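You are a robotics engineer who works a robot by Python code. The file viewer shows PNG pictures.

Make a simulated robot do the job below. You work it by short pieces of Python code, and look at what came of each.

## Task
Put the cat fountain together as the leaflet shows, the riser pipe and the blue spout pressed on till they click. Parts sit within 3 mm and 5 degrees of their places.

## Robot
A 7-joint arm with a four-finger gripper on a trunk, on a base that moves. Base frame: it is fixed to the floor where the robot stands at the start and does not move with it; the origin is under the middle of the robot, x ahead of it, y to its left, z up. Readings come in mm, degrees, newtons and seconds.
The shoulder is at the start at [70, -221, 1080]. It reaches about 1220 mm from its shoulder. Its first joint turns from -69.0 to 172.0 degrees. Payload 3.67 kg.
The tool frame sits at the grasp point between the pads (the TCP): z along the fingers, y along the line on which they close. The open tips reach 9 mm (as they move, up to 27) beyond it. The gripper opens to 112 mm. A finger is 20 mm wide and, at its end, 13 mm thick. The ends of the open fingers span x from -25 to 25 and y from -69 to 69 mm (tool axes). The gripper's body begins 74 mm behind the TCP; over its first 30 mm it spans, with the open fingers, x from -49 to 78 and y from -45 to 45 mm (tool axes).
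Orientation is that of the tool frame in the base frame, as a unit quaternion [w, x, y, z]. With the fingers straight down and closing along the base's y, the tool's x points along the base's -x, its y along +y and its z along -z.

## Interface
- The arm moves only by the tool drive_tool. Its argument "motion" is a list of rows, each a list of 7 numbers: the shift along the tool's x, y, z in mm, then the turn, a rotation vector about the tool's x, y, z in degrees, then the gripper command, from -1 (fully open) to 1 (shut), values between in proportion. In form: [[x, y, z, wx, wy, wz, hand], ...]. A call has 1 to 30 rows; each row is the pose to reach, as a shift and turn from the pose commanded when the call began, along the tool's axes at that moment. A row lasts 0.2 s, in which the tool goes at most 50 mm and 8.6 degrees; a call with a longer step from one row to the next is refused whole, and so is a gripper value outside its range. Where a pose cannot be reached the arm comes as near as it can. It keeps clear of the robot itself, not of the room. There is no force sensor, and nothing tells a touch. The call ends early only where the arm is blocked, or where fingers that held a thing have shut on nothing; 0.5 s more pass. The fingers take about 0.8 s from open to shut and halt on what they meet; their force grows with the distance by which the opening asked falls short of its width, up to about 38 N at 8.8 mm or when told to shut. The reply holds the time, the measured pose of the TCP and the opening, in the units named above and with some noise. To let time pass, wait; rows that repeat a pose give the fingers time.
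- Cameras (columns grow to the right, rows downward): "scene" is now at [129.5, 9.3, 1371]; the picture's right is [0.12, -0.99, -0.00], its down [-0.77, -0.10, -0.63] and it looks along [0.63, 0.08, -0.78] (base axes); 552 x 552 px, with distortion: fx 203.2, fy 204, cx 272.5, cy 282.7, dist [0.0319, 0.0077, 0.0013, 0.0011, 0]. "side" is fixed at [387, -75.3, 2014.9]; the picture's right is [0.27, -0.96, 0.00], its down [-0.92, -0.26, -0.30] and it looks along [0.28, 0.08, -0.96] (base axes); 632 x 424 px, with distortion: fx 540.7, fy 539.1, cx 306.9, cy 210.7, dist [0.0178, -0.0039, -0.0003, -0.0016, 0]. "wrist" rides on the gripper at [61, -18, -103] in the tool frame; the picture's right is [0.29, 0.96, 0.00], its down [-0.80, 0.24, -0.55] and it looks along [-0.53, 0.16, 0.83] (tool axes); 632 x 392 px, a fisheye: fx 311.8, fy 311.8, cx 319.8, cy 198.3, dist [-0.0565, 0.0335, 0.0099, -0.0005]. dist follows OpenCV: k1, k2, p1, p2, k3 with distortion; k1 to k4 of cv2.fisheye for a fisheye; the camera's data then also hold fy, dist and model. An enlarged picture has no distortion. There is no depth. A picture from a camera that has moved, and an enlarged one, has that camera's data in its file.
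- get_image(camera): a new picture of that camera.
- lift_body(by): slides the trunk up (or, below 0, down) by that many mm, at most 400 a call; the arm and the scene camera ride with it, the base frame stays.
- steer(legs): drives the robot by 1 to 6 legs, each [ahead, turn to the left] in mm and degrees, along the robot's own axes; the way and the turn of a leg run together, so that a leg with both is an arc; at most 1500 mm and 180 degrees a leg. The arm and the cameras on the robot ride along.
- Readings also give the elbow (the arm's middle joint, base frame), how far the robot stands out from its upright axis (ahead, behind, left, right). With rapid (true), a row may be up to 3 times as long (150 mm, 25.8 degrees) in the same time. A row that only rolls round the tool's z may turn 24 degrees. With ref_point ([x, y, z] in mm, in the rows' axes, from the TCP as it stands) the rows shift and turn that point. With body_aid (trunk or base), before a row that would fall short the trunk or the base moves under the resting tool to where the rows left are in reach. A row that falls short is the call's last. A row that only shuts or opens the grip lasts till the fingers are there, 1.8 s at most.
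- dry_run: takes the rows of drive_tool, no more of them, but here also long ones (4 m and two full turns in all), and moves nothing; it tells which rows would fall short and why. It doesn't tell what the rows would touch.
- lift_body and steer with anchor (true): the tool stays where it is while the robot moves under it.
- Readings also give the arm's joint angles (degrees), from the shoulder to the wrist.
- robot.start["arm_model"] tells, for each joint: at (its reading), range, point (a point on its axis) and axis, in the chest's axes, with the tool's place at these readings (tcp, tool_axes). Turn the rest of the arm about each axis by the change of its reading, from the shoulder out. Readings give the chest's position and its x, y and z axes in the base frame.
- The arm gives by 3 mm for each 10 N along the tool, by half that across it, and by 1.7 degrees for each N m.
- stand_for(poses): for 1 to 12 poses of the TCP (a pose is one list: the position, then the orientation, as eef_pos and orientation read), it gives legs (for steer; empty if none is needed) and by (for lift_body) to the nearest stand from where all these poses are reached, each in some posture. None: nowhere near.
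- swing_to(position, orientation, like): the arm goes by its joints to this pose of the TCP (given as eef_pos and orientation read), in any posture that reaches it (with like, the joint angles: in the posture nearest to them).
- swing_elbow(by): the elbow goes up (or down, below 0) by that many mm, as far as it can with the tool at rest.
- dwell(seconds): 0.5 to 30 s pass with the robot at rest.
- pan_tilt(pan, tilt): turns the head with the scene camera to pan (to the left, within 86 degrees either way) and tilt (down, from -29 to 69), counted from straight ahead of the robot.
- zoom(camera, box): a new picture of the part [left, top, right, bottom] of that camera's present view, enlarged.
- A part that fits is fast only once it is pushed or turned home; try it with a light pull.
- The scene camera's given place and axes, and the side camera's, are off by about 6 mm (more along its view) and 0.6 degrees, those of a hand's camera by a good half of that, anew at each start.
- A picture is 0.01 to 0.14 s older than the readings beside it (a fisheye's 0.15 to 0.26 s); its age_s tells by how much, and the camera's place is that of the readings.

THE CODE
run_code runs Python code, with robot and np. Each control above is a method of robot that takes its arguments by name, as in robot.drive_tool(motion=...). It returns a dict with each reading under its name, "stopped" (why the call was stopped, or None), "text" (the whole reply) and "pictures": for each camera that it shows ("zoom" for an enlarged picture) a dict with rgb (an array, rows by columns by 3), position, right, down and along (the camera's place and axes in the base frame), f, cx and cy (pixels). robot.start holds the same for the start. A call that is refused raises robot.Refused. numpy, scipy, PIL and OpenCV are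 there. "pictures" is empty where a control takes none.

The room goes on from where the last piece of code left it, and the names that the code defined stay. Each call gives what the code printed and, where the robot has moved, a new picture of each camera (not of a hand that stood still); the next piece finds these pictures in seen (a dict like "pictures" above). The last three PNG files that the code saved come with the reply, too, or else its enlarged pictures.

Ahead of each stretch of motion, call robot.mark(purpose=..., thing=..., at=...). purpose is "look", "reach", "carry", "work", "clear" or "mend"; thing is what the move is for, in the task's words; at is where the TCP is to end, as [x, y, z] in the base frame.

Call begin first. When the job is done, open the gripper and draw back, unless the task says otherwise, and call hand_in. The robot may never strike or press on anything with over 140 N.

Request:
begin()

```text
The code runs in /workdir/runs/start0.
clock: 0.0
eef_pos: [427.5, -598.0, 1033.0]
orientation: [0.0, -0.001, 1.0, 0.0]
gripper_width: 112.2
joint angles: [128.7, -13.0, -79.1, 122.5, -122.8, 70.4, 80.1]
elbow: [474.0, -139.0, 1393.7]
trunk travel left (down, up): [-528.0, 312.0]
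robot x, y, heading: [1.4, -2.0, 0.0]
stands out: [564.0, 280.0, 300.0, 676.0]
chest position: [-0.3, -1.6, 1080.0]
chest axes: [[1.0, 0.0, -0.0002], [0.0, 1.0, 0.0004], [0.0002, -0.0004, 1.0]]
head pan, tilt: [7.1, 50.9]
at 0 s; pictures: scene, wrist, side
```

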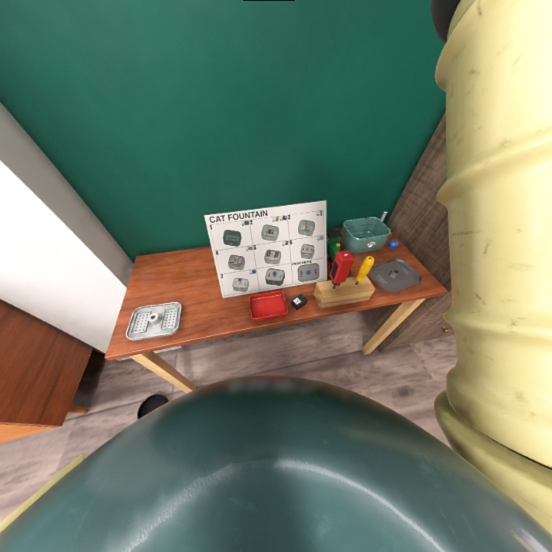

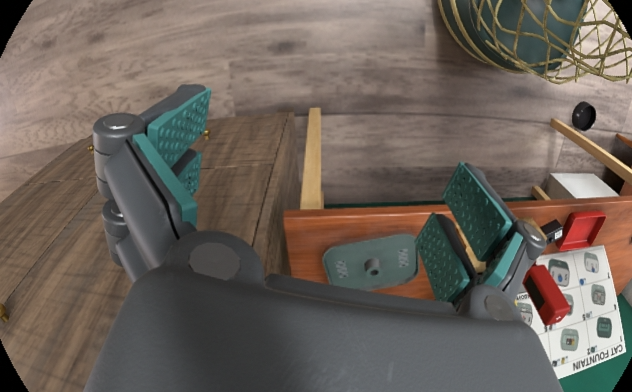

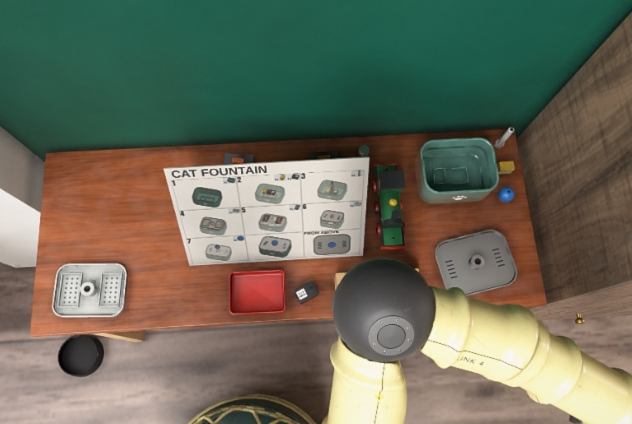

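```python
from PIL import Image
import json
print(robot.start.keys())
print(robot.start["arm_model"])
def save(p,name):
    Image.fromarray(np.asarray(p['rgb']).astype(np.uint8)).save(name)
r=robot.zoom(camera="side",box=[160,150,375,275]); p=r['pictures']['zoom']; print(p['rgb'].shape,{k:v for k,v in p.items() if k!='rgb'}); save(p,'a.png')
r=robot.zoom(camera="scene",box=[200,195,335,305]); p=r['pictures']['zoom']; print(p['rgb'].shape); save(p,'b.png')
r=robot.zoom(camera="side",box=[400,115,550,305]); p=r['pictures']['zoom']; save(p,'c.png')
print(r['text'])
```

```text
dict_keys(['stopped', 'text', 'clock', 'eef_pos', 'orientation', 'gripper_width', 'joint angles', 'elbow', 'trunk travel left (down, up)', 'robot x, y, heading', 'stands out', 'chest position', 'chest axes', 'head pan, tilt', 'pictures', 'arm_model'])
{'at': [128.74, -12.99, -79.1, 122.45, -122.77, 70.41, 80.07], 'range': [[-66.0, 170.0], [-23.0, 147.0], [-147.0, 147.0], [2.0, 144.0], [-164.0, 164.0], [-115.0, 115.0], [-172.0, 172.0]], 'point': [[69.8, -135.8, 0.1], [69.8, -221.1, 0.2], [188.4, -186.0, 95.3], [475.6, -139.1, 317.0], [479.8, -293.5, 284.2], [426.7, -596.4, 174.9], [426.6, -596.4, 119.9]], 'axis': [[0.0, -1.0, 0.0004], [0.6259, -0.0003, -0.7799], [0.7599, 0.225, 0.6098], [0.5815, 0.1839, -0.7925], [-0.1627, -0.9281, -0.3348], [0.985, -0.1726, -0.0002], [-0.0003, -0.0005, -1.0]], 'slides': [False, False, False, False, False, False, False], 'tcp': [426.6, -596.5, -46.6], 'tool_axes': [[-1.0, 0.0, 0.0003], [0.0, 1.0, -0.0005], [-0.0003, -0.0005, -1.0]]}
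(421, 632, 3) {'position': array([ 387. ,  -75.3, 2014.9]), 'right': array([ 0.2745, -0.9616,  0.    ]), 'down': array([-0.9186, -0.2623, -0.2957]), 'along': array([ 0.2843,  0.0812, -0.9553]), 'f': 1592.4, 'cx': 431.4, 'cy': 205.2, 'age_s': 0.103}
(552, 552, 3)
2.21 times; it has an f, cx and cy of its own
at 0 s; pictures: a.png, b.png, c.png
```

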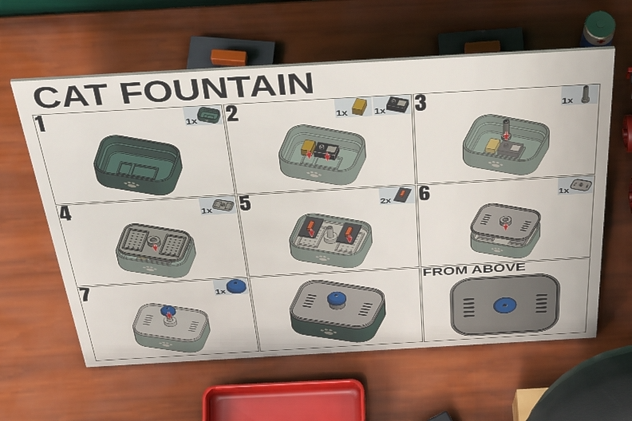

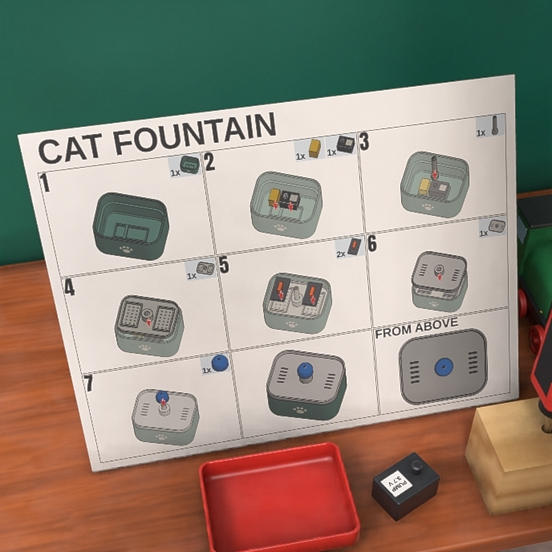

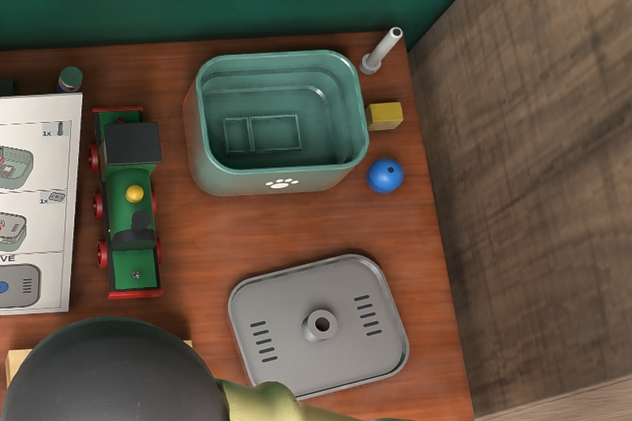

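```python
def Z(cam,box,name=None):
    r=robot.zoom(camera=cam,box=box); p=r['pictures']['zoom']
    if name: save(p,name)
    return p
a=Z('scene',[246,214,292,246],'a.png')
b=Z('scene',[287,208,330,240],'b.png')
c=Z('side',[236,168,306,214],'c.png')
```

```text
at 0 s; pictures: a.png, b.png, c.png
```

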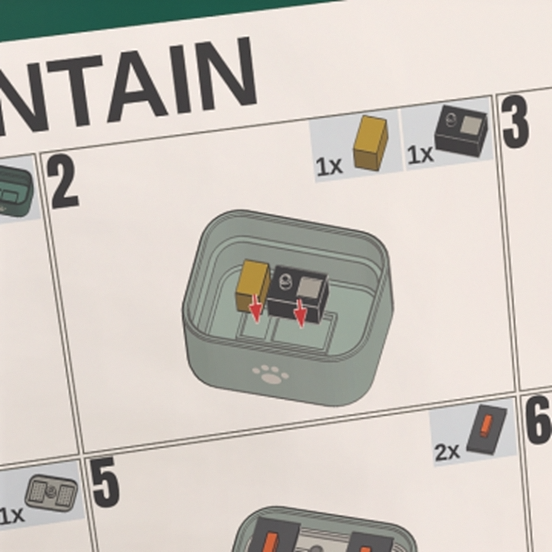

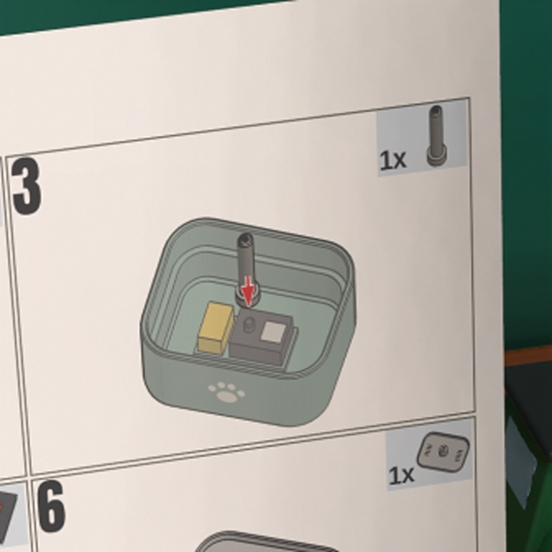

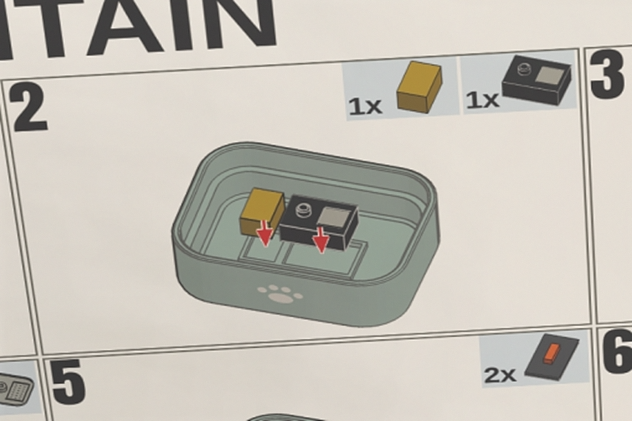

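```python
a=Z('scene',[212,243,258,277],'a.png')
b=Z('scene',[250,238,294,272],'b.png')
c=Z('scene',[286,232,330,286],'c.png')
```

```text
at 0 s; pictures: a.png, b.png, c.png
```

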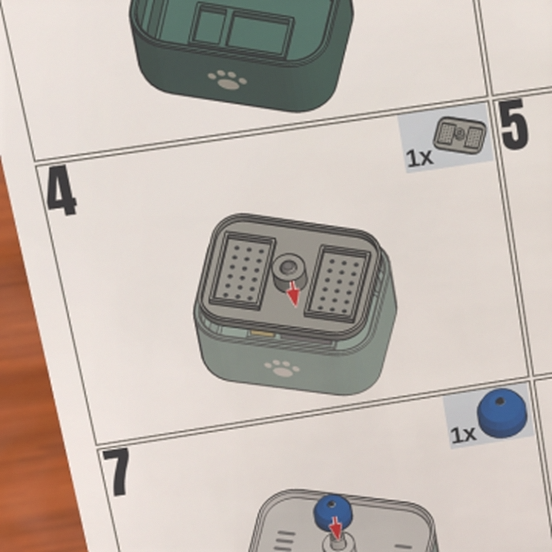

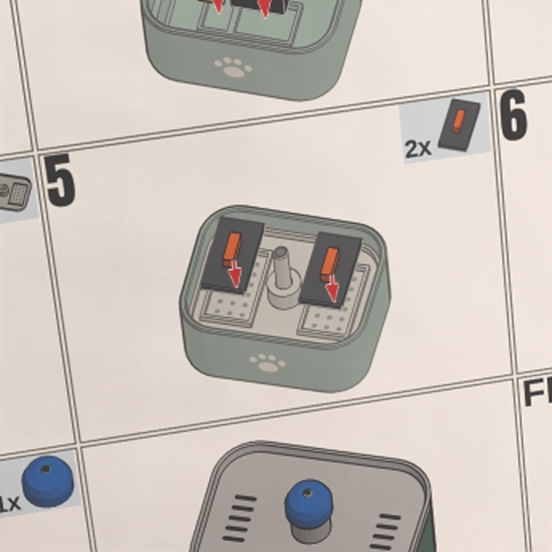

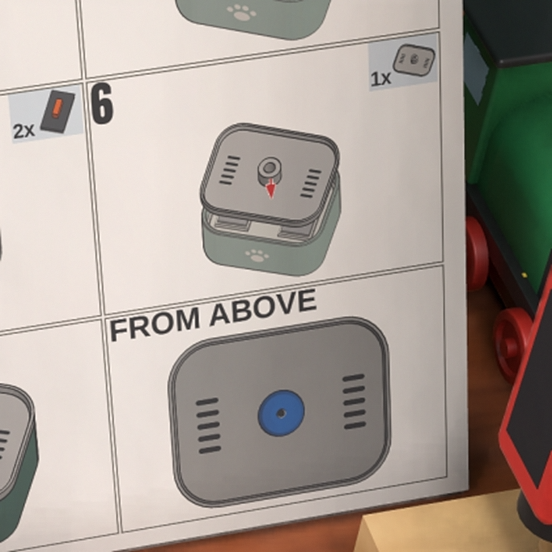

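```python
a=Z('scene',[218,262,294,300],'a.png')
b=Z('side',[210,135,380,185],'b.png')
c=Z('side',[40,250,140,330],'c.png')
```

```text
at 0 s; pictures: a.png, b.png, c.png
```

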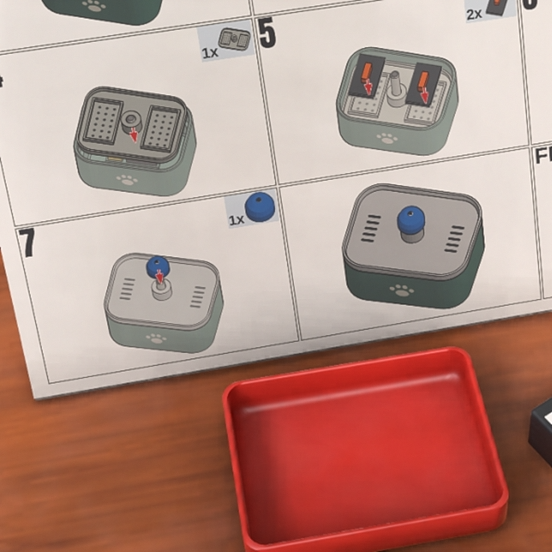

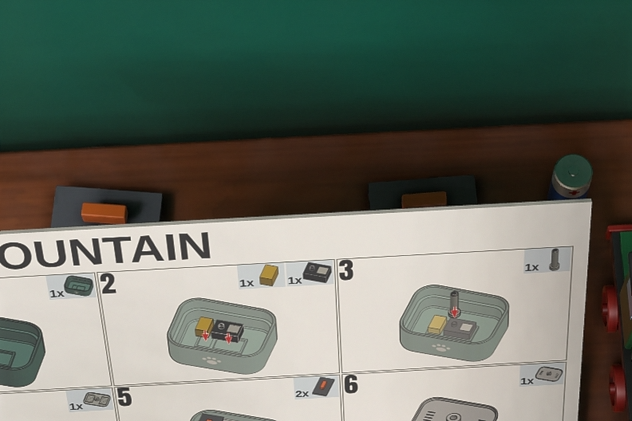

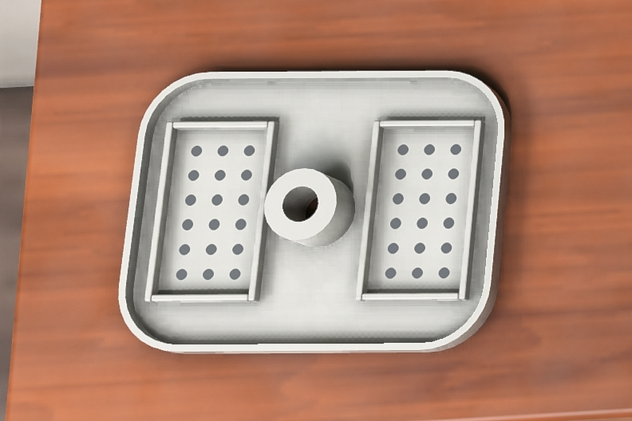

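```python
a=Z('scene',[335,200,410,260],'a.png')
b=Z('side',[410,118,530,212],'b.png')
c=Z('scene',[280,230,430,320],'c.png')
```

```text
at 0 s; pictures: a.png, b.png, c.png
```

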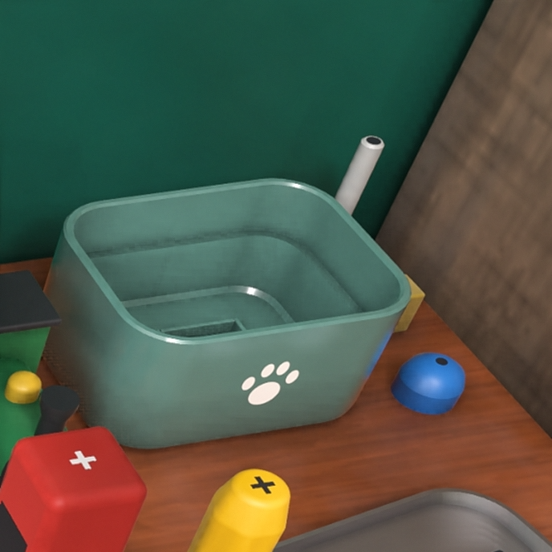

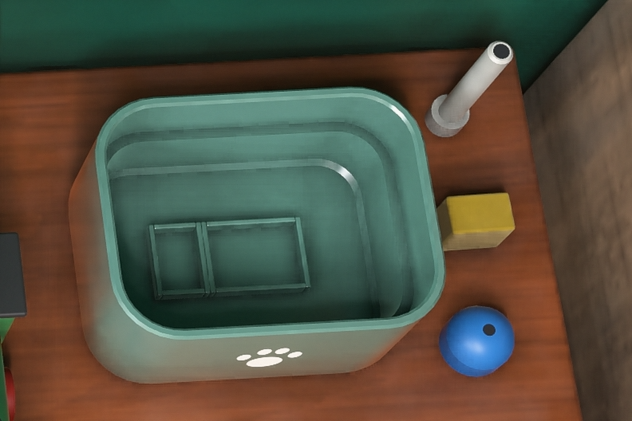

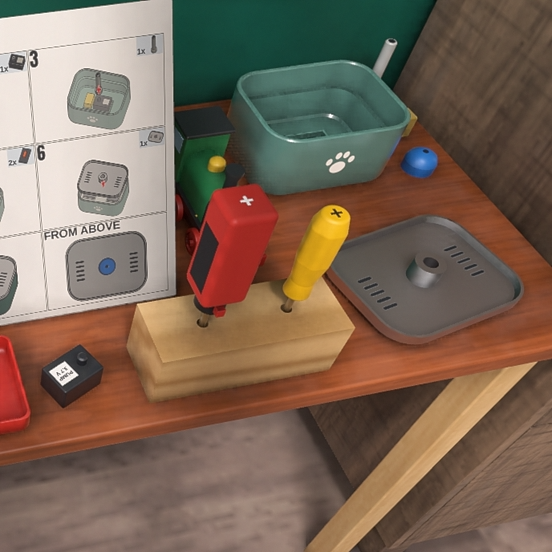

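```python
import cv2, pickle
from scipy.spatial.transform import Rotation as Rot
from scipy.optimize import least_squares
np.set_printoptions(precision=2,suppress=True,linewidth=160)
def camR(p): return np.array([p['right'],p['down'],p['along']],float).T
def ray(p,u,v):
    fx=p['f']; fy=p.get('fy',fx)
    if 'dist' in p and p['dist'] is not None:
        K=np.array([[fx,0,p['cx']],[0,fy,p['cy']],[0,0,1.]])
        pt=np.array([[[u,v]]],float)
        if 'fish' in str(p.get('model','')):
            q=cv2.fisheye.undistortPoints(pt,K,np.array(p['dist'],float))[0,0]
        else: q=cv2.undistortPoints(pt,K,np.array(p['dist'],float))[0,0]
    else: q=((u-p['cx'])/fx,(v-p['cy'])/fy)
    d=camR(p)@np.array([q[0],q[1],1.]); return np.array(p['position'],float),d/np.linalg.norm(d)
def tri(*obs):
    A=np.zeros((3,3));b=np.zeros(3);rs=[ray(*o) for o in obs]
    for o,d in rs:
        M=np.eye(3)-np.outer(d,d);A+=M;b+=M@o
    X=np.linalg.solve(A,b)
    return X,[round(float(np.linalg.norm(np.cross(X-o,d))),2) for o,d in rs]
def onz(p,u,v,z):
    o,d=ray(p,u,v); return o+d*(z-o[2])/d[2]
def proj(p,X):
    X=np.atleast_2d(np.array(X,float)); c=(X-p['position'])@camR(p)
    fx=p['f']; fy=p.get('fy',fx)
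    if 'dist' in p and p['dist'] is not None:
        K=np.array([[fx,0,p['cx']],[0,fy,p['cy']],[0,0,1.]])
        if 'fish' in str(p.get('model','')):
            return cv2.fisheye.projectPoints(c[None],np.zeros(3),np.zeros(3),K,np.array(p['dist'],float))[0][0]
        return cv2.projectPoints(c,np.zeros(3),np.zeros(3),K,np.array(p['dist'],float))[0][:,0]
    return np.c_[c[:,0]/c[:,2]*fx+p['cx'],c[:,1]/c[:,2]*fy+p['cy']]
S_basin,D_basin,S_wide=a,b,c
for k,p in robot.start['pictures'].items(): print(k,{k:v for k,v in p.items() if k!='rgb'})
print('pipe top',tri((a,372,141),(b,501,50)))
print('spout hole',tri((a,442,361),(b,489,329)))
print('paw',tri((a,264,393),(b,264,361)))
print('sponge corner',tri((a,424,294),(b,514,231)))
S_pump=Z('scene',[282,285,316,319],'a.png')
D_pump=Z('side',[270,265,345,315],'b.png')
S_tray=Z('scene',[100,290,190,365],'c.png')
D_tray=Z('side',[40,250,140,330])
```

```text
scene {'position': array([ 129.5,    9.3, 1371. ]), 'right': array([ 0.12, -0.99, -0.  ]), 'down': array([-0.77, -0.1 , -0.63]), 'along': array([ 0.63,  0.08, -0.78]), 'f': 203.2, 'cx': 272.5, 'cy': 282.7, 'fy': 204.0, 'dist': array([0.03, 0.01, 0.  , 0.  , 0.  ]), 'model': 'radial', 'age_s': 0.091}
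wrist {'position': array([ 365.5, -615.8, 1134.9]), 'right': array([-0.29,  0.96, -0.  ]), 'down': array([0.8 , 0.24, 0.55]), 'along': array([ 0.53,  0.16, -0.83]), 'f': 311.8, 'cx': 319.8, 'cy': 198.3, 'fy': 311.8, 'dist': array([-0.06,  0.03,  0.01, -0.  ]), 'model': 'fisheye', 'age_s': 0.242}
side {'position': array([ 387. ,  -75.3, 2014.9]), 'right': array([ 0.27, -0.96,  0.  ]), 'down': array([-0.92, -0.26, -0.3 ]), 'along': array([ 0.28,  0.08, -0.96]), 'f': 540.7, 'cx': 306.9, 'cy': 210.7, 'fy': 539.1, 'dist': array([ 0.02, -0.  , -0.  , -0.  ,  0.  ]), 'model': 'radial', 'age_s': 0.103}
pipe top (array([1071.08, -403.22,  824.33]), [11.64, 11.64])
spout hole (array([ 938.99, -442.88,  758.81]), [12.44, 12.44])
paw (array([ 884.75, -325.47,  766.5 ]), [11.45, 11.45])
sponge corner (array([ 998.  , -444.33,  764.3 ]), [11.61, 11.61])
at 0 s; pictures: a.png, b.png, c.png
```

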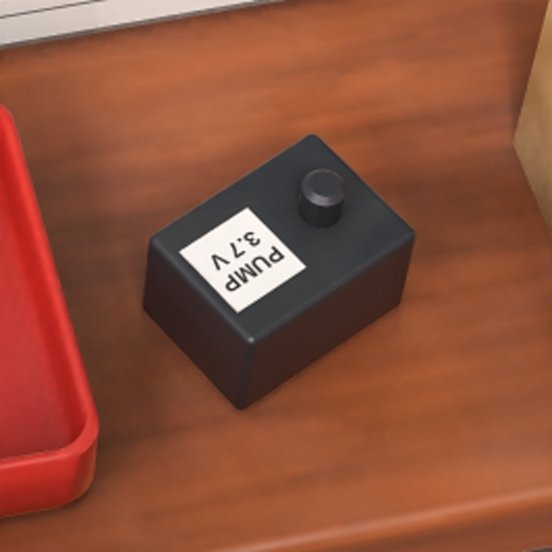

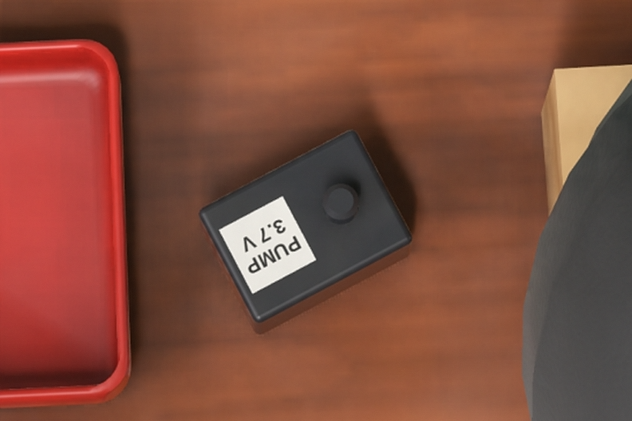

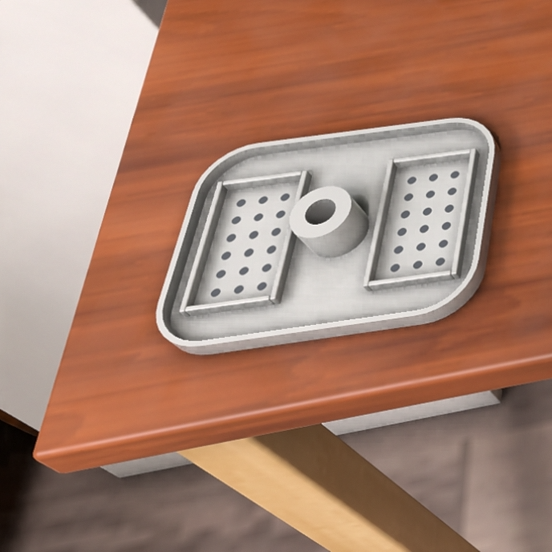

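```python
np.set_printoptions(precision=3)
W0_lid=Z('wrist',[275,195,435,300],'a.png')
W0_pump=Z('wrist',[520,195,632,300],'b.png')
W0_leaf=Z('wrist',[500,235,632,392],'c.png')
print({k:v for k,v in W0_pump.items() if k!='rgb'})
```

```text
{'position': array([ 365.5, -615.8, 1134.9]), 'right': array([-0.288,  0.958, -0.   ]), 'down': array([0.798, 0.24 , 0.553]), 'along': array([ 0.53 ,  0.159, -0.833]), 'f': 674.9, 'cx': -516.7, 'cy': 134.5, 'age_s': 0.242}
at 0 s; pictures: a.png, b.png, c.png
```

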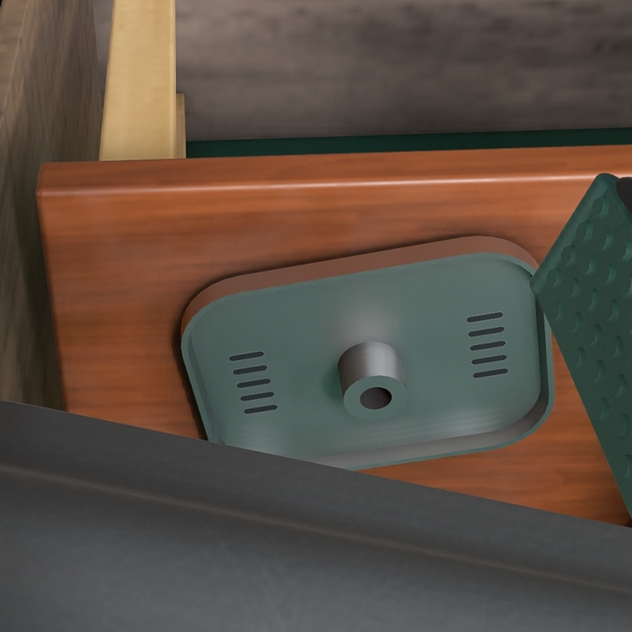

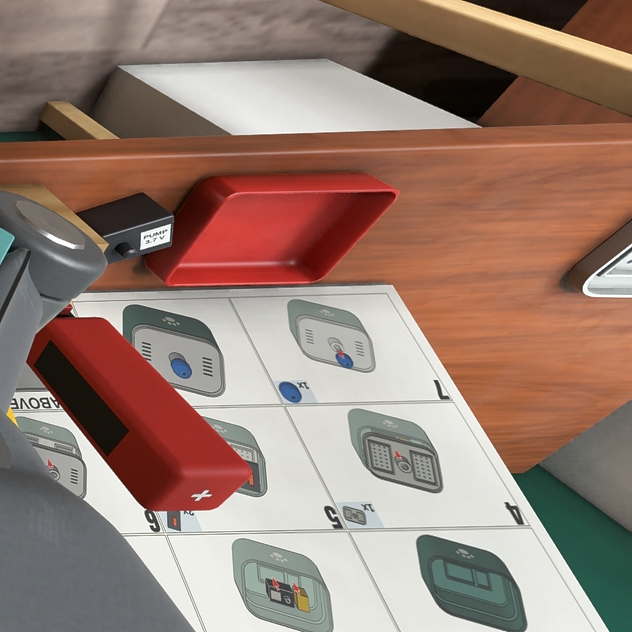

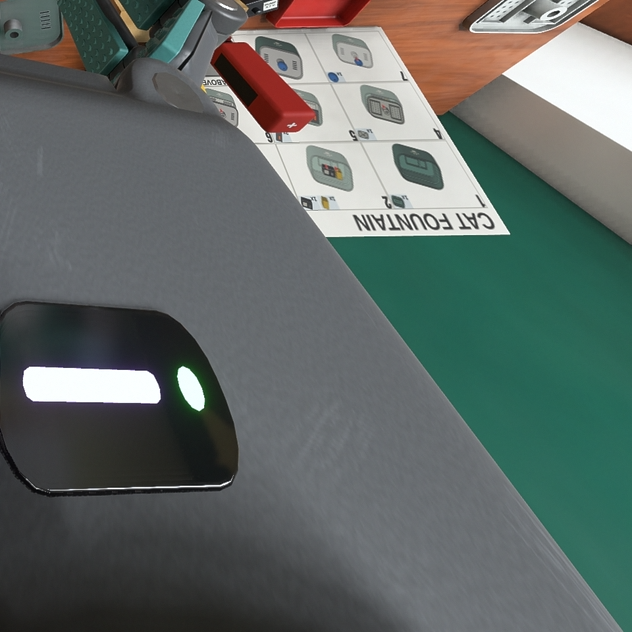

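```python
S_lid=Z('scene',[362,240,452,310],'a.png')
D_lid=Z('side',[425,220,555,312],'b.png')
S_leaf=Z('scene',[200,195,335,305]); D_leaf=Z('side',[160,150,375,275])
D_arm=Z('side',[320,245,632,424],'c.png')
```

```text
at 0 s; pictures: a.png, b.png, c.png
```

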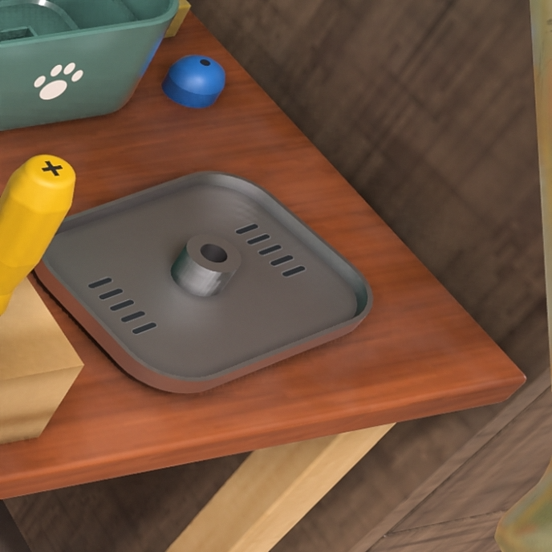

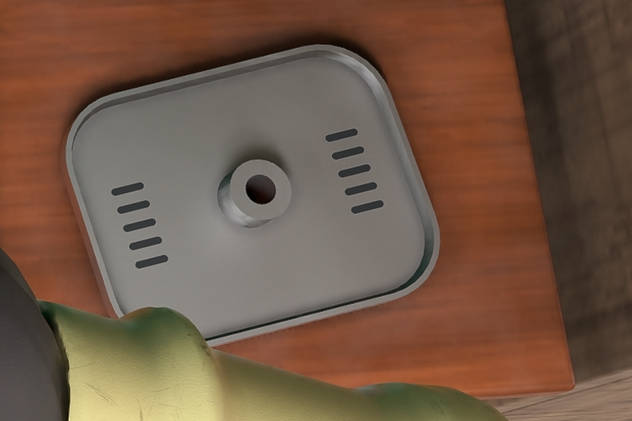

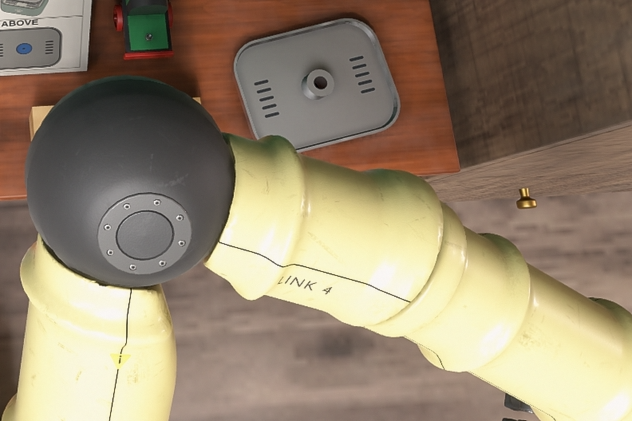

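```python
for p in (S_basin,S_wide,S_pump,S_tray,S_lid,S_leaf): p['cam']='scene'; p['shot']='s0'
for p in (D_basin,D_pump,D_tray,D_lid,D_leaf): p['cam']='side'; p['shot']='d'
for p in (W0_lid,W0_pump,W0_leaf): p['cam']='wrist'; p['shot']='w0'
OBS={}
def add(name,*obs):
    OBS.setdefault(name,[]).extend(obs)
add('pipe_top',(S_basin,372,141),(D_basin,501,50))
add('spout_hole',(S_basin,442,361),(D_basin,489,329))
add('paw',(S_basin,264,393),(D_basin,264,361))
add('lid_hub',(W0_lid,375,398),(S_lid,213,253),(D_lid,260,189))
dl=[(127.5,189),(152,262),(341.5,135),(367.5,207)]; sl=[(100,283),(145,328),(246,229),(293,271)]; wl=[(490,373),(485,317),(260,409),(246,356)]
for i in range(4): add('slot%d'%i,(D_lid,*dl[i]),(S_lid,*sl[i]),(W0_lid,*wl[i]))
add('leafTL',(S_leaf,18,134),(D_leaf,11,81),(W0_leaf,510,234))
add('leafBL',(S_leaf,92,471),(D_leaf,86,367),(W0_pump,392,285))
add('leafTR',(S_leaf,514,74),(D_leaf,615,49))
add('leafBR',(S_leaf,519,399),(D_leaf,597,337))
add('leafblue',(S_leaf,219.5,363),(D_leaf,236,286),(W0_pump,290,392))
sp=[(246,208),(305,266),(239,311),(179,252)]; dp=[(283,196),(316,259),(252,293),(219,230)]; wp=[(141,253),(140,230),(170,222),(171,245)]
for i in range(4): add('label%d'%i,(S_pump,*sp[i]),(D_pump,*dp[i]),(W0_pump,*wp[i]))
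add('nozzle',(S_pump,323,187),(D_pump,339,201))
add('tray_hub',(S_tray,320,211),(D_tray,300,204))
st=[(241,203),(285,197),(215,293),(261,286),(411,180),(454,174),(395,268),(440,261)]
dt=[(196,150),(249,150),(181,274),(234,274),(403,149),(455,149),(391,273),(444,272)]
for i in range(8): add('dot%d'%i,(S_tray,*st[i]),(D_tray,*dt[i]))
add('tabR',(S_lid,525,377),(D_lid,575,385),(W0_lid,38,194))
CAL={'scene':np.zeros(6),'side':np.zeros(6),'wrist':np.zeros(6)}; SHOT={}
PRI={'scene':np.array([4,4,6,.4,.4,.4]),'side':np.array([4,4,6,.4,.4,.4]),'wrist':np.array([2.2,2.2,3.3,.22,.22,.22])}
SHP={'scene':np.array([1.2,1.2,.8,.08,.08,.08]),'side':np.ones(6)*1e-3,'wrist':np.array([.6,.6,.6,.1,.1,.1])}
def C(p,cal=None,shot=None):
    cal=CAL if cal is None else cal; shot=SHOT if shot is None else shot
    c=cal[p['cam']]; s=shot.get(p['shot'],np.zeros(6))
    R=camR(p); U,_,Vt=np.linalg.svd(R); R=U@Vt
    pos=p['position']+R@c[:3]+s[:3]
    R=Rot.from_rotvec(np.radians(s[3:])).as_matrix()@R@Rot.from_rotvec(np.radians(c[3:])).as_matrix()
    q=dict(p); q.update(position=pos,right=R[:,0],down=R[:,1],along=R[:,2]); return q
def T(*obs): return tri(*[(C(p),u,v) for p,u,v in obs])
PT={}
EXTRA=[]
def BA(verbose=True):
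    names=list(OBS); cams=list(CAL); shots={}
    for n in names:
        for p,u,v in OBS[n]: shots[p['shot']]=p['cam']
    sl=list(shots)
    x0=np.concatenate([CAL[c] for c in cams]+[SHOT.get(s,np.zeros(6)) for s in sl]+[PT[n] if n in PT else T(*OBS[n])[0] for n in names])
    def un(x):
        cal={c:x[6*i:6*i+6] for i,c in enumerate(cams)}; k=6*len(cams)
        sh={s:x[k+6*i:k+6*i+6] for i,s in enumerate(sl)}; k+=6*len(sl)
        return cal,sh,{n:x[k+3*i:k+3*i+3] for i,n in enumerate(names)}
    def f(x,rep=False):
        cal,sh,pt=un(x); r=[cal[c]/PRI[c] for c in cams]+[sh[s]/SHP[shots[s]] for s in sl]; cache={}; out={}
        for n in names:
            for p,u,v in OBS[n]:
                if id(p) not in cache: cache[id(p)]=C(p,cal,sh)
                e=(proj(cache[id(p)],pt[n])[0]-[u,v]); r.append(e/p.get('sig',1.0)); out.setdefault(n,[]).append(round(float(np.linalg.norm(e)),1))
        for g in EXTRA: r.append(np.atleast_1d(g(pt,cal)))
        return out if rep else np.concatenate(r)
    s=least_squares(f,x0,x_scale='jac')
    cal,sh,pt=un(s.x); CAL.update(cal); SHOT.update(sh); PT.update(pt)
    cov=np.linalg.inv(s.jac.T@s.jac); sd=un(np.sqrt(np.diag(cov)))
    print('cost',s.cost,len(s.fun)-len(s.x))
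    for c in cams: print(c,CAL[c],sd[0][c])
    if verbose:
        for k in sl: print(k,SHOT[k])
        e=f(s.x,True)
        for n in names: print(n,np.round(PT[n],1),np.round(sd[2][n],1),e[n])
EXTRA.append(lambda pt,cal:np.array([pt['dot%d'%i][2]-pt['dot0'][2] for i in range(1,8)]+[pt['slot%d'%i][2]-pt['slot0'][2] for i in range(1,4)]+[pt['label%d'%i][2]-pt['label0'][2] for i in range(1,4)]+[pt['leafTL'][2]-pt['leafTR'][2],pt['leafBL'][2]-pt['leafBR'][2]])/0.2)
EXTRA.append(lambda pt,cal:(pt['dot0'][2]-pt['slot0'][2])/1.5)
BA()
```

```text
cost 32.69921861920166 70
scene [-3.005  1.505 10.59  -0.027 -0.621  0.262] [2.849 2.759 3.123 0.22  0.162 0.17 ]
side [-0.408  1.748  0.511 -0.363  0.055  0.241] [2.981 3.41  4.293 0.188 0.143 0.183]
wrist [-0.935  0.72  -3.282 -0.033  0.105  0.002] [2.083 2.013 2.826 0.185 0.155 0.155]
s0 [ 0.128  0.288 -0.184  0.026  0.004  0.008]
d [-0. -0. -0. -0.  0. -0.]
w0 [ 0.005 -0.071  0.12   0.02  -0.001  0.012]
pipe_top [1071.8 -400.3  808.5] [5.4 3.2 4.8] [0.1, 0.1]
spout_hole [ 938.9 -439.7  743.1] [4.8 2.9 4.8] [0.6, 0.6]
paw [ 882.4 -320.8  754.3] [4.5 2.8 4.6] [0.4, 0.4]
lid_hub [ 742.5 -396.3  748.6] [3.8 2.5 4.2] [0.2, 0.2, 0.3]
slot0 [ 729.8 -334.2  726.2] [3.8 2.5 4.3] [0.2, 0.2, 0.3]
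slot1 [ 694.8 -354.1  726.3] [3.6 2.4 4.3] [0.3, 0.8, 0.9]
slot2 [ 789.4 -438.3  726.2] [4.1 2.5 4.3] [0.2, 0.6, 0.6]
slot3 [ 754.6 -458.2  726.2] [3.9 2.5 4.3] [0.2, 0.5, 0.4]
leafTL [693.4 313.9 983.7] [3.9 4.5 3.7] [0.9, 0.3, 0.8]
leafBL [551.4 266.6 722.6] [3.8 4.4 4.5] [0.7, 0.6, 0.2]
leafTR [829.4 -82.9 983.7] [3.9 3.  3.7] [0.4, 0.2]
leafBR [ 688.3 -131.7  722.6] [3.8 2.9 4.5] [1.1, 0.7]
leafblue [634.5 154.8 796.1] [3.7 3.8 4.2] [0.3, 0.0, 0.3]
label0 [568.7 -15.1 747.8] [3.3 3.1 4.1] [0.9, 1.0, 2.8]
label1 [554.3 -28.9 747.7] [3.3 3.  4.1] [0.8, 0.2, 3.4]
label2 [540.5 -14.7 747.7] [3.3 3.  4.1] [0.9, 1.1, 2.4]
label3 [554.8  -0.7 747.9] [3.3 3.1 4.1] [0.3, 0.4, 3.5]
nozzle [570.3 -31.3 756.2] [3.3 3.  4.1] [0.4, 0.5]
tray_hub [431.7 470.7 747.7] [3.9 5.3 4.5] [0.1, 0.1]
dot0 [442.6 535.8 724.5] [4.1 5.7 4.3] [0.4, 0.3]
dot1 [449.2 512.5 724.5] [4.1 5.6 4.3] [0.2, 0.1]
dot2 [388.5 520.2 724.5] [4.  5.6 4.3] [0.4, 0.3]
dot3 [395.2 497.2 724.5] [4.  5.5 4.3] [0.2, 0.2]
dot4 [468.5 445.3 724.5] [3.9 5.2 4.3] [0.5, 0.4]
dot5 [475.1 422.4 724.5] [3.9 5.1 4.3] [0.3, 0.2]
dot6 [414.5 429.4 724.5] [3.8 5.1 4.3] [0.4, 0.3]
dot7 [421.4 406.6 724.5] [3.8 5.  4.3] [0.2, 0.2]
tabR [ 694.  -582.4  713.1] [3.9 2.6 4.5] [0.2, 0.4, 0.3]
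at 0 s; pictures: none, as the robot has not moved
```

```python
np.set_printoptions(precision=1)
for i in range(4): OBS['label%d'%i]=OBS['label%d'%i][:2]
def Z(cam,box,name=None,shot=None):
    r=robot.zoom(camera=cam,box=[float(x) for x in box]); p=r['pictures']['zoom']; p['cam']=cam; p['shot']='d' if cam=='side' else shot
    if name: save(p,name)
    return p
D0=dict(robot.start['pictures']['side'],cam='side',shot='d')
S0=dict(robot.start['pictures']['scene'],cam='scene',shot='s0')
zt=720
for n,(u,v) in dict(tFL=(31,334),tBL=(46,153),tBR=(514,127),tFR=(547,304)).items(): print(n,onz(C(D0),u,v,zt))
D_pads=Z('side',[210,135,380,185])
for n,(u,v,z) in dict(p1a=(58,186,726),p1b=(162,193,726),p1tab=(104,208,742),p2a=(369,182,726),p2b=(476,176,726),p2tab=(424,198,742),can=(573,171,800)).items(): print(n,onz(C(D_pads),u,v,z))
for n,(u,v,z) in dict(pipebase=(446,118,720),sp=(444,251,720),sp2=(497,247,720)).items(): print(n,onz(C(D_basin),u,v,z))
print('sponge',T((S_basin,424,294),(D_basin,514,231)))
print('red driver',T((S_wide,247,201),(W0_pump,202,496)))
print('train top',T((S_basin,22,382),(D0,394,202)))
a=Z('side',[215,140,265,175],'a.png'); b=Z('side',[300,135,380,185],'b.png'); c=Z('side',[480,0,632,424],'c.png')
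D_pad1,D_pad2=a,b
```

```text
tFL [299.8 566.5 720. ]
tBL [730.7 717.8 720. ]
tBR [1129.9 -429.4  720. ]
tFR [ 693.  -580.1  720. ]
p1a [852.7 273.1 726. ]
p1b [867.2 202.3 726. ]
p1tab [840.  233.6 742. ]
p2a [913.7  67.  726. ]
p2b [938.1  -3.2 726. ]
p2tab [905.9  25.9 742. ]
can [926.8 -67.4 800. ]
pipebase [1070.7 -400.5  720. ]
sp [ 988.8 -413.5  720. ]
sp2 [ 999.4 -442.2  720. ]
sponge (array([ 998.3, -441.3,  748.2]), [0.53, 0.53])
red driver (array([ 600.7, -140.4,  943.5]), [0.21, 0.21])
train top (array([ 813.8, -165.5,  805.1]), [1.68, 1.68])
at 0 s; pictures: a.png, b.png, c.png
```

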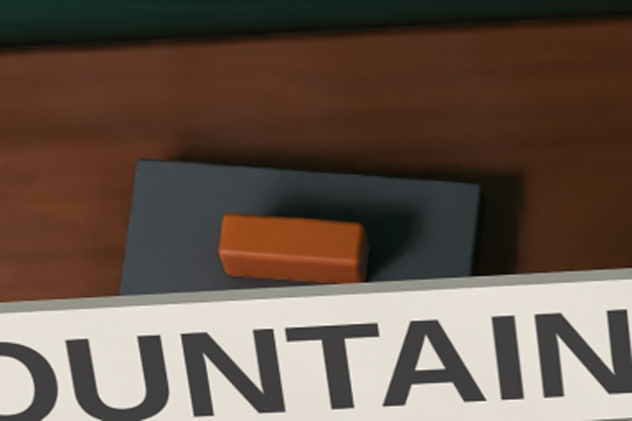

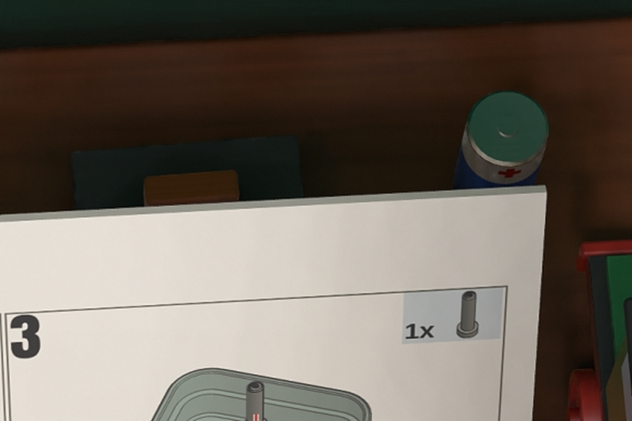

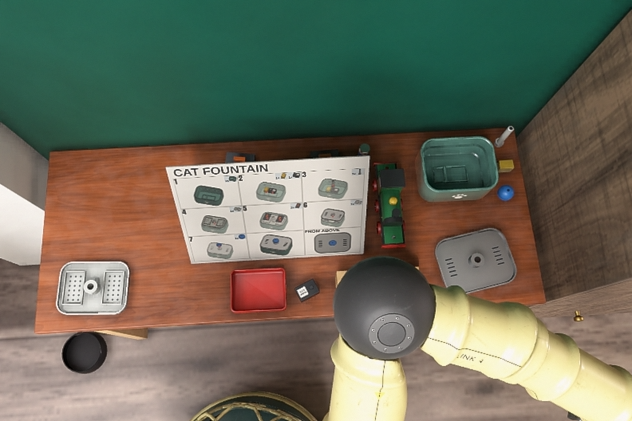

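```python
ang=np.radians(18.95); eD=np.array([np.cos(ang),np.sin(ang),0]); eL=np.array([-np.sin(ang),np.cos(ang),0]); eZ=np.array([0,0,1.])
def dl(X): X=np.array(X,float); return np.array([X@eD,X@eL,X@eZ]).T
def xy(d,l,z): return d*eD+l*eL+z*eZ
print('wall floor',dl(onz(C(W0_lid),187,142,0)),dl(onz(C(W0_lid),630,128,0)))
W0=dict(robot.start['pictures']['wrist'],cam='wrist',shot='w0')
print('cab floor',dl(onz(C(W0),294,113,0)),dl(onz(C(W0),215,120,0)))
print('cab floor scene',dl(onz(C(S0),383,352,0)),dl(onz(C(S0),450,335,0)))
a=Z('wrist',[80,60,290,270],'a.png',shot='w0'); b=Z('wrist',[390,140,570,320],'b.png',shot='w0'); c=Z('scene',[330,80,470,370],'c.png',shot='s0')
WfL,WfR,S_cab=a,b,c
```

```text
wall floor [ 936.1 -709.4    0. ] [ 936.2 -169.9    0. ]
cab floor [ 506.8 -812.     0. ] [  509.7 -1132.1     0. ]
cab floor scene [ 484.7 -836.3    0. ] [  507.3 -1339.9     0. ]
at 0 s; pictures: a.png, b.png, c.png
```

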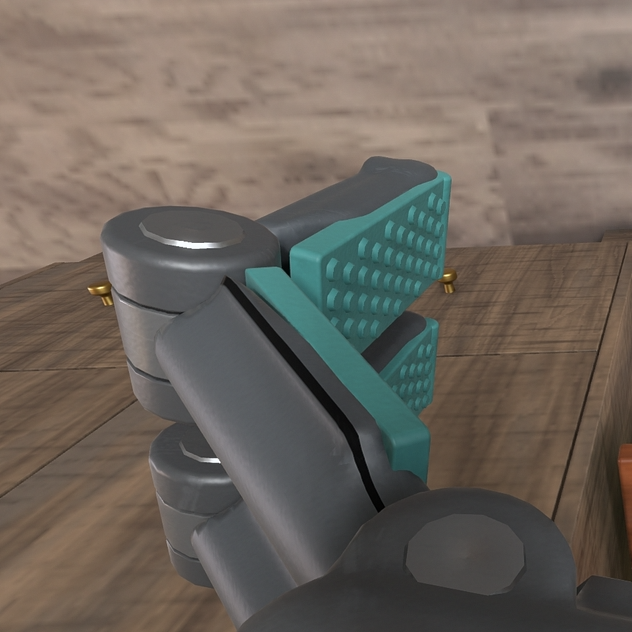

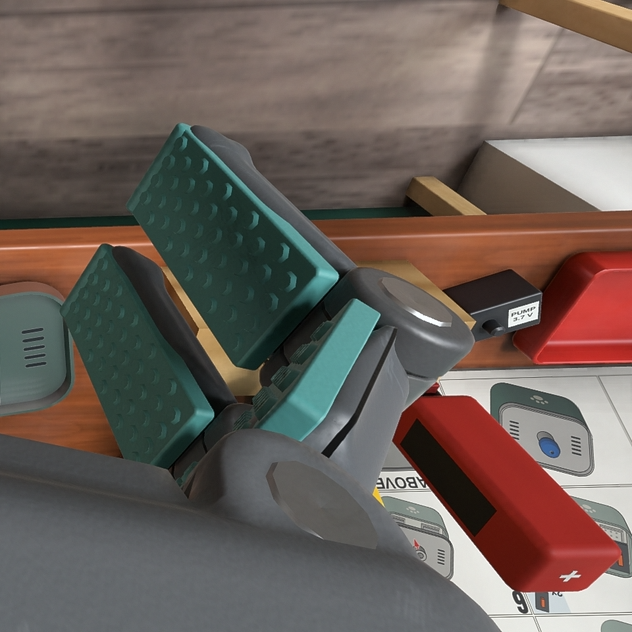

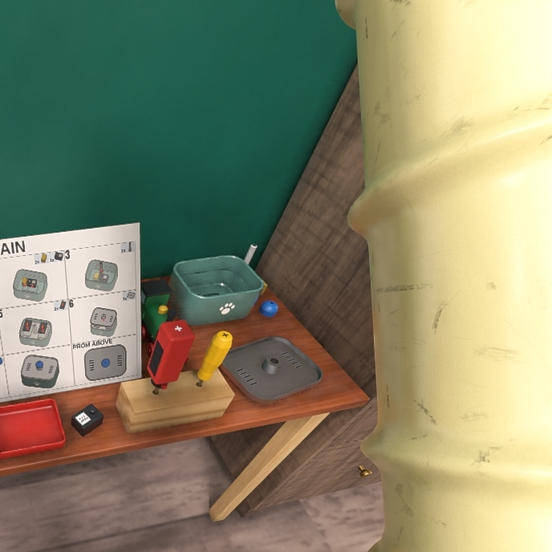

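```python
def q2R(q): return Rot.from_quat([q[1],q[2],q[3],q[0]]).as_matrix()
def R2q(R):
    q=Rot.from_matrix(R).as_quat(); return [float(q[3]),float(q[0]),float(q[1]),float(q[2])]
P0=np.array(robot.start['eef_pos']); R0=q2R(robot.start['orientation'])
def onplane(p,u,v,n,c):
    o,d=ray(p,u,v); return o+d*(c-o@n)/(d@n)
def toolpt(p,u,v,ax,val,P=P0,R=R0):
    n=R[:,ax]; return R.T@(onplane(C(p),u,v,n,n@P+val)-P)
for uv in [(183,125),(128,207),(338,277),(243,368),(105,245),(62,308),(213,412)]: print('R',toolpt(WfR,*uv,1,56))
for uv in [(450,174),(447,262),(322,258),(437,321),(432,400)]: print('L',toolpt(WfL,*uv,1,-56))
print('knuckle',toolpt(WfR,415,302,0,26),toolpt(WfL,190,228,0,26),toolpt(WfL,103,235,0,26),toolpt(WfR,473,340,0,26))
print('base',toolpt(WfR,325,505,0,28),toolpt(WfL,465,553,0,28))
def vline(*obs):
    A=[];b=[]
    for p,u,v in obs:
        o,d=ray(C(p),u,v); n=np.array([-d[1],d[0]]); n/=np.linalg.norm(n); A.append(n); b.append(n@o[:2])
    X=np.linalg.lstsq(np.array(A),np.array(b),rcond=None)[0]; return dl([X[0],X[1],0])
print('cab back edge',vline((D0,519,131),(D0,631,12),(S_cab,260,257),(S_cab,357,65)))
for u,v in [(519,131),(631,12)]: print(dl(onplane(C(D0),u,v,eD,930)))
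for u,v in [(260,257),(357,65)]: print(dl(onplane(C(S_cab),u,v,eD,930)))
for n in ['pipe_top','spout_hole','lid_hub','tray_hub','nozzle','leafTL','leafTR','leafBL','tabR']: print(n,dl(PT[n]))
print('red',dl([600.7,-140.4,943.5]),'yellow',dl(T((S_wide,336,212),(S_lid,52,168))[0]),dl(onplane(C(S_wide),336,212,eD,522)))
print('tcp',dl(P0))
```

```text
R [27.5 56.   6. ]
R [ 8.5 56.   6.7]
R [ 28.8  56.  -38.7]
R [ 10.3  56.  -37.2]
R [-0.9 56.   6.4]
R [-19.4  56.    7.3]
R [  2.   56.  -38.3]
L [ 22.6 -56.   23.4]
L [  3.  -56.   26.4]
L [ 23.6 -56.  -27.6]
L [ -9.6 -56.   22.7]
L [-31.8 -56.   23.9]
knuckle [ 26.   73.7 -34.6] [ 26.  -67.5 -33.5] [ 26.  -71.8 -40. ] [ 26.   77.6 -40.7]
base [ 28.   29.9 -74.3] [ 28.  -24.9 -74.1]
cab back edge [ 952.7 -830.2    0. ]
[ 930.  -797.3  691.1]
[ 930.  -812.2 1184.1]
[ 930.  -806.1  734.8]
[ 930.  -814.3 1147.5]
pipe_top [ 883.7 -726.6  808.5]
spout_hole [ 745.2 -720.8  743.1]
lid_hub [ 573.5 -615.9  748.6]
tray_hub [561.1 305.  747.7]
nozzle [ 529.2 -214.8  756.2]
leafTL [757.8  71.7 983.7]
leafTR [ 757.5 -347.8  983.7]
leafBL [608.1  73.1 722.6]
tabR [ 467.3 -776.2  713.1]
red [ 522.5 -327.9  943.5] yellow [ 131.7  -31.2 1361.7] [ 522.  -414.8  913.7]
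tcp [ 210.1 -704.4 1033. ]
at 0 s; pictures: none, as the robot has not moved
```

```python
TOOLOBS=[] # (pic, P, R, name, signx, signy, u, v)
def toolcam(p,P,R,cal):
    q=C(p,cal,{}); Rc=R.T@camR(q); o=dict(q); o.update(position=R.T@(q['position']-P),right=Rc[:,0],down=Rc[:,1],along=Rc[:,2]); return o
print(toolcam(W0,P0,R0,{'wrist':np.zeros(6)})['position'])
np.set_printoptions(precision=4); print(camR(toolcam(W0,P0,R0,{'wrist':np.zeros(6)})).T); np.set_printoptions(precision=2)
for i in range(4):
    r=robot.get_image(camera='wrist'); p=r['pictures']['wrist']; print(r.get('eef_pos'),r.get('orientation'),p['position'],p['along'].tolist(), list(r.keys()) if i==0 else '')
D_b2=Z('side',[414,132,506,208],'a.png'); S_b2=Z('scene',[338,208,396,258],'b.png',shot='s0'); D_sp=Z('side',[478,120,538,210],'c.png')
```

```text
[  62.   -17.7 -101.9]
[[ 0.2861  0.9582  0.0001]
 [-0.7983  0.2384 -0.5531]
 [-0.53    0.1581  0.8331]]
None None [ 365.5 -615.8 1134.9] [0.5297, 0.1592, -0.8331] ['stopped', 'text', 'taken', 'pictures']
None None [ 365.5 -615.8 1134.9] [0.5297, 0.1592, -0.8331] 
None None [ 365.5 -615.8 1134.9] [0.5297, 0.1592, -0.8331] 
None None [ 365.5 -615.8 1134.9] [0.5297, 0.1592, -0.8331]
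at 0 s; pictures: a.png, b.png, c.png
```

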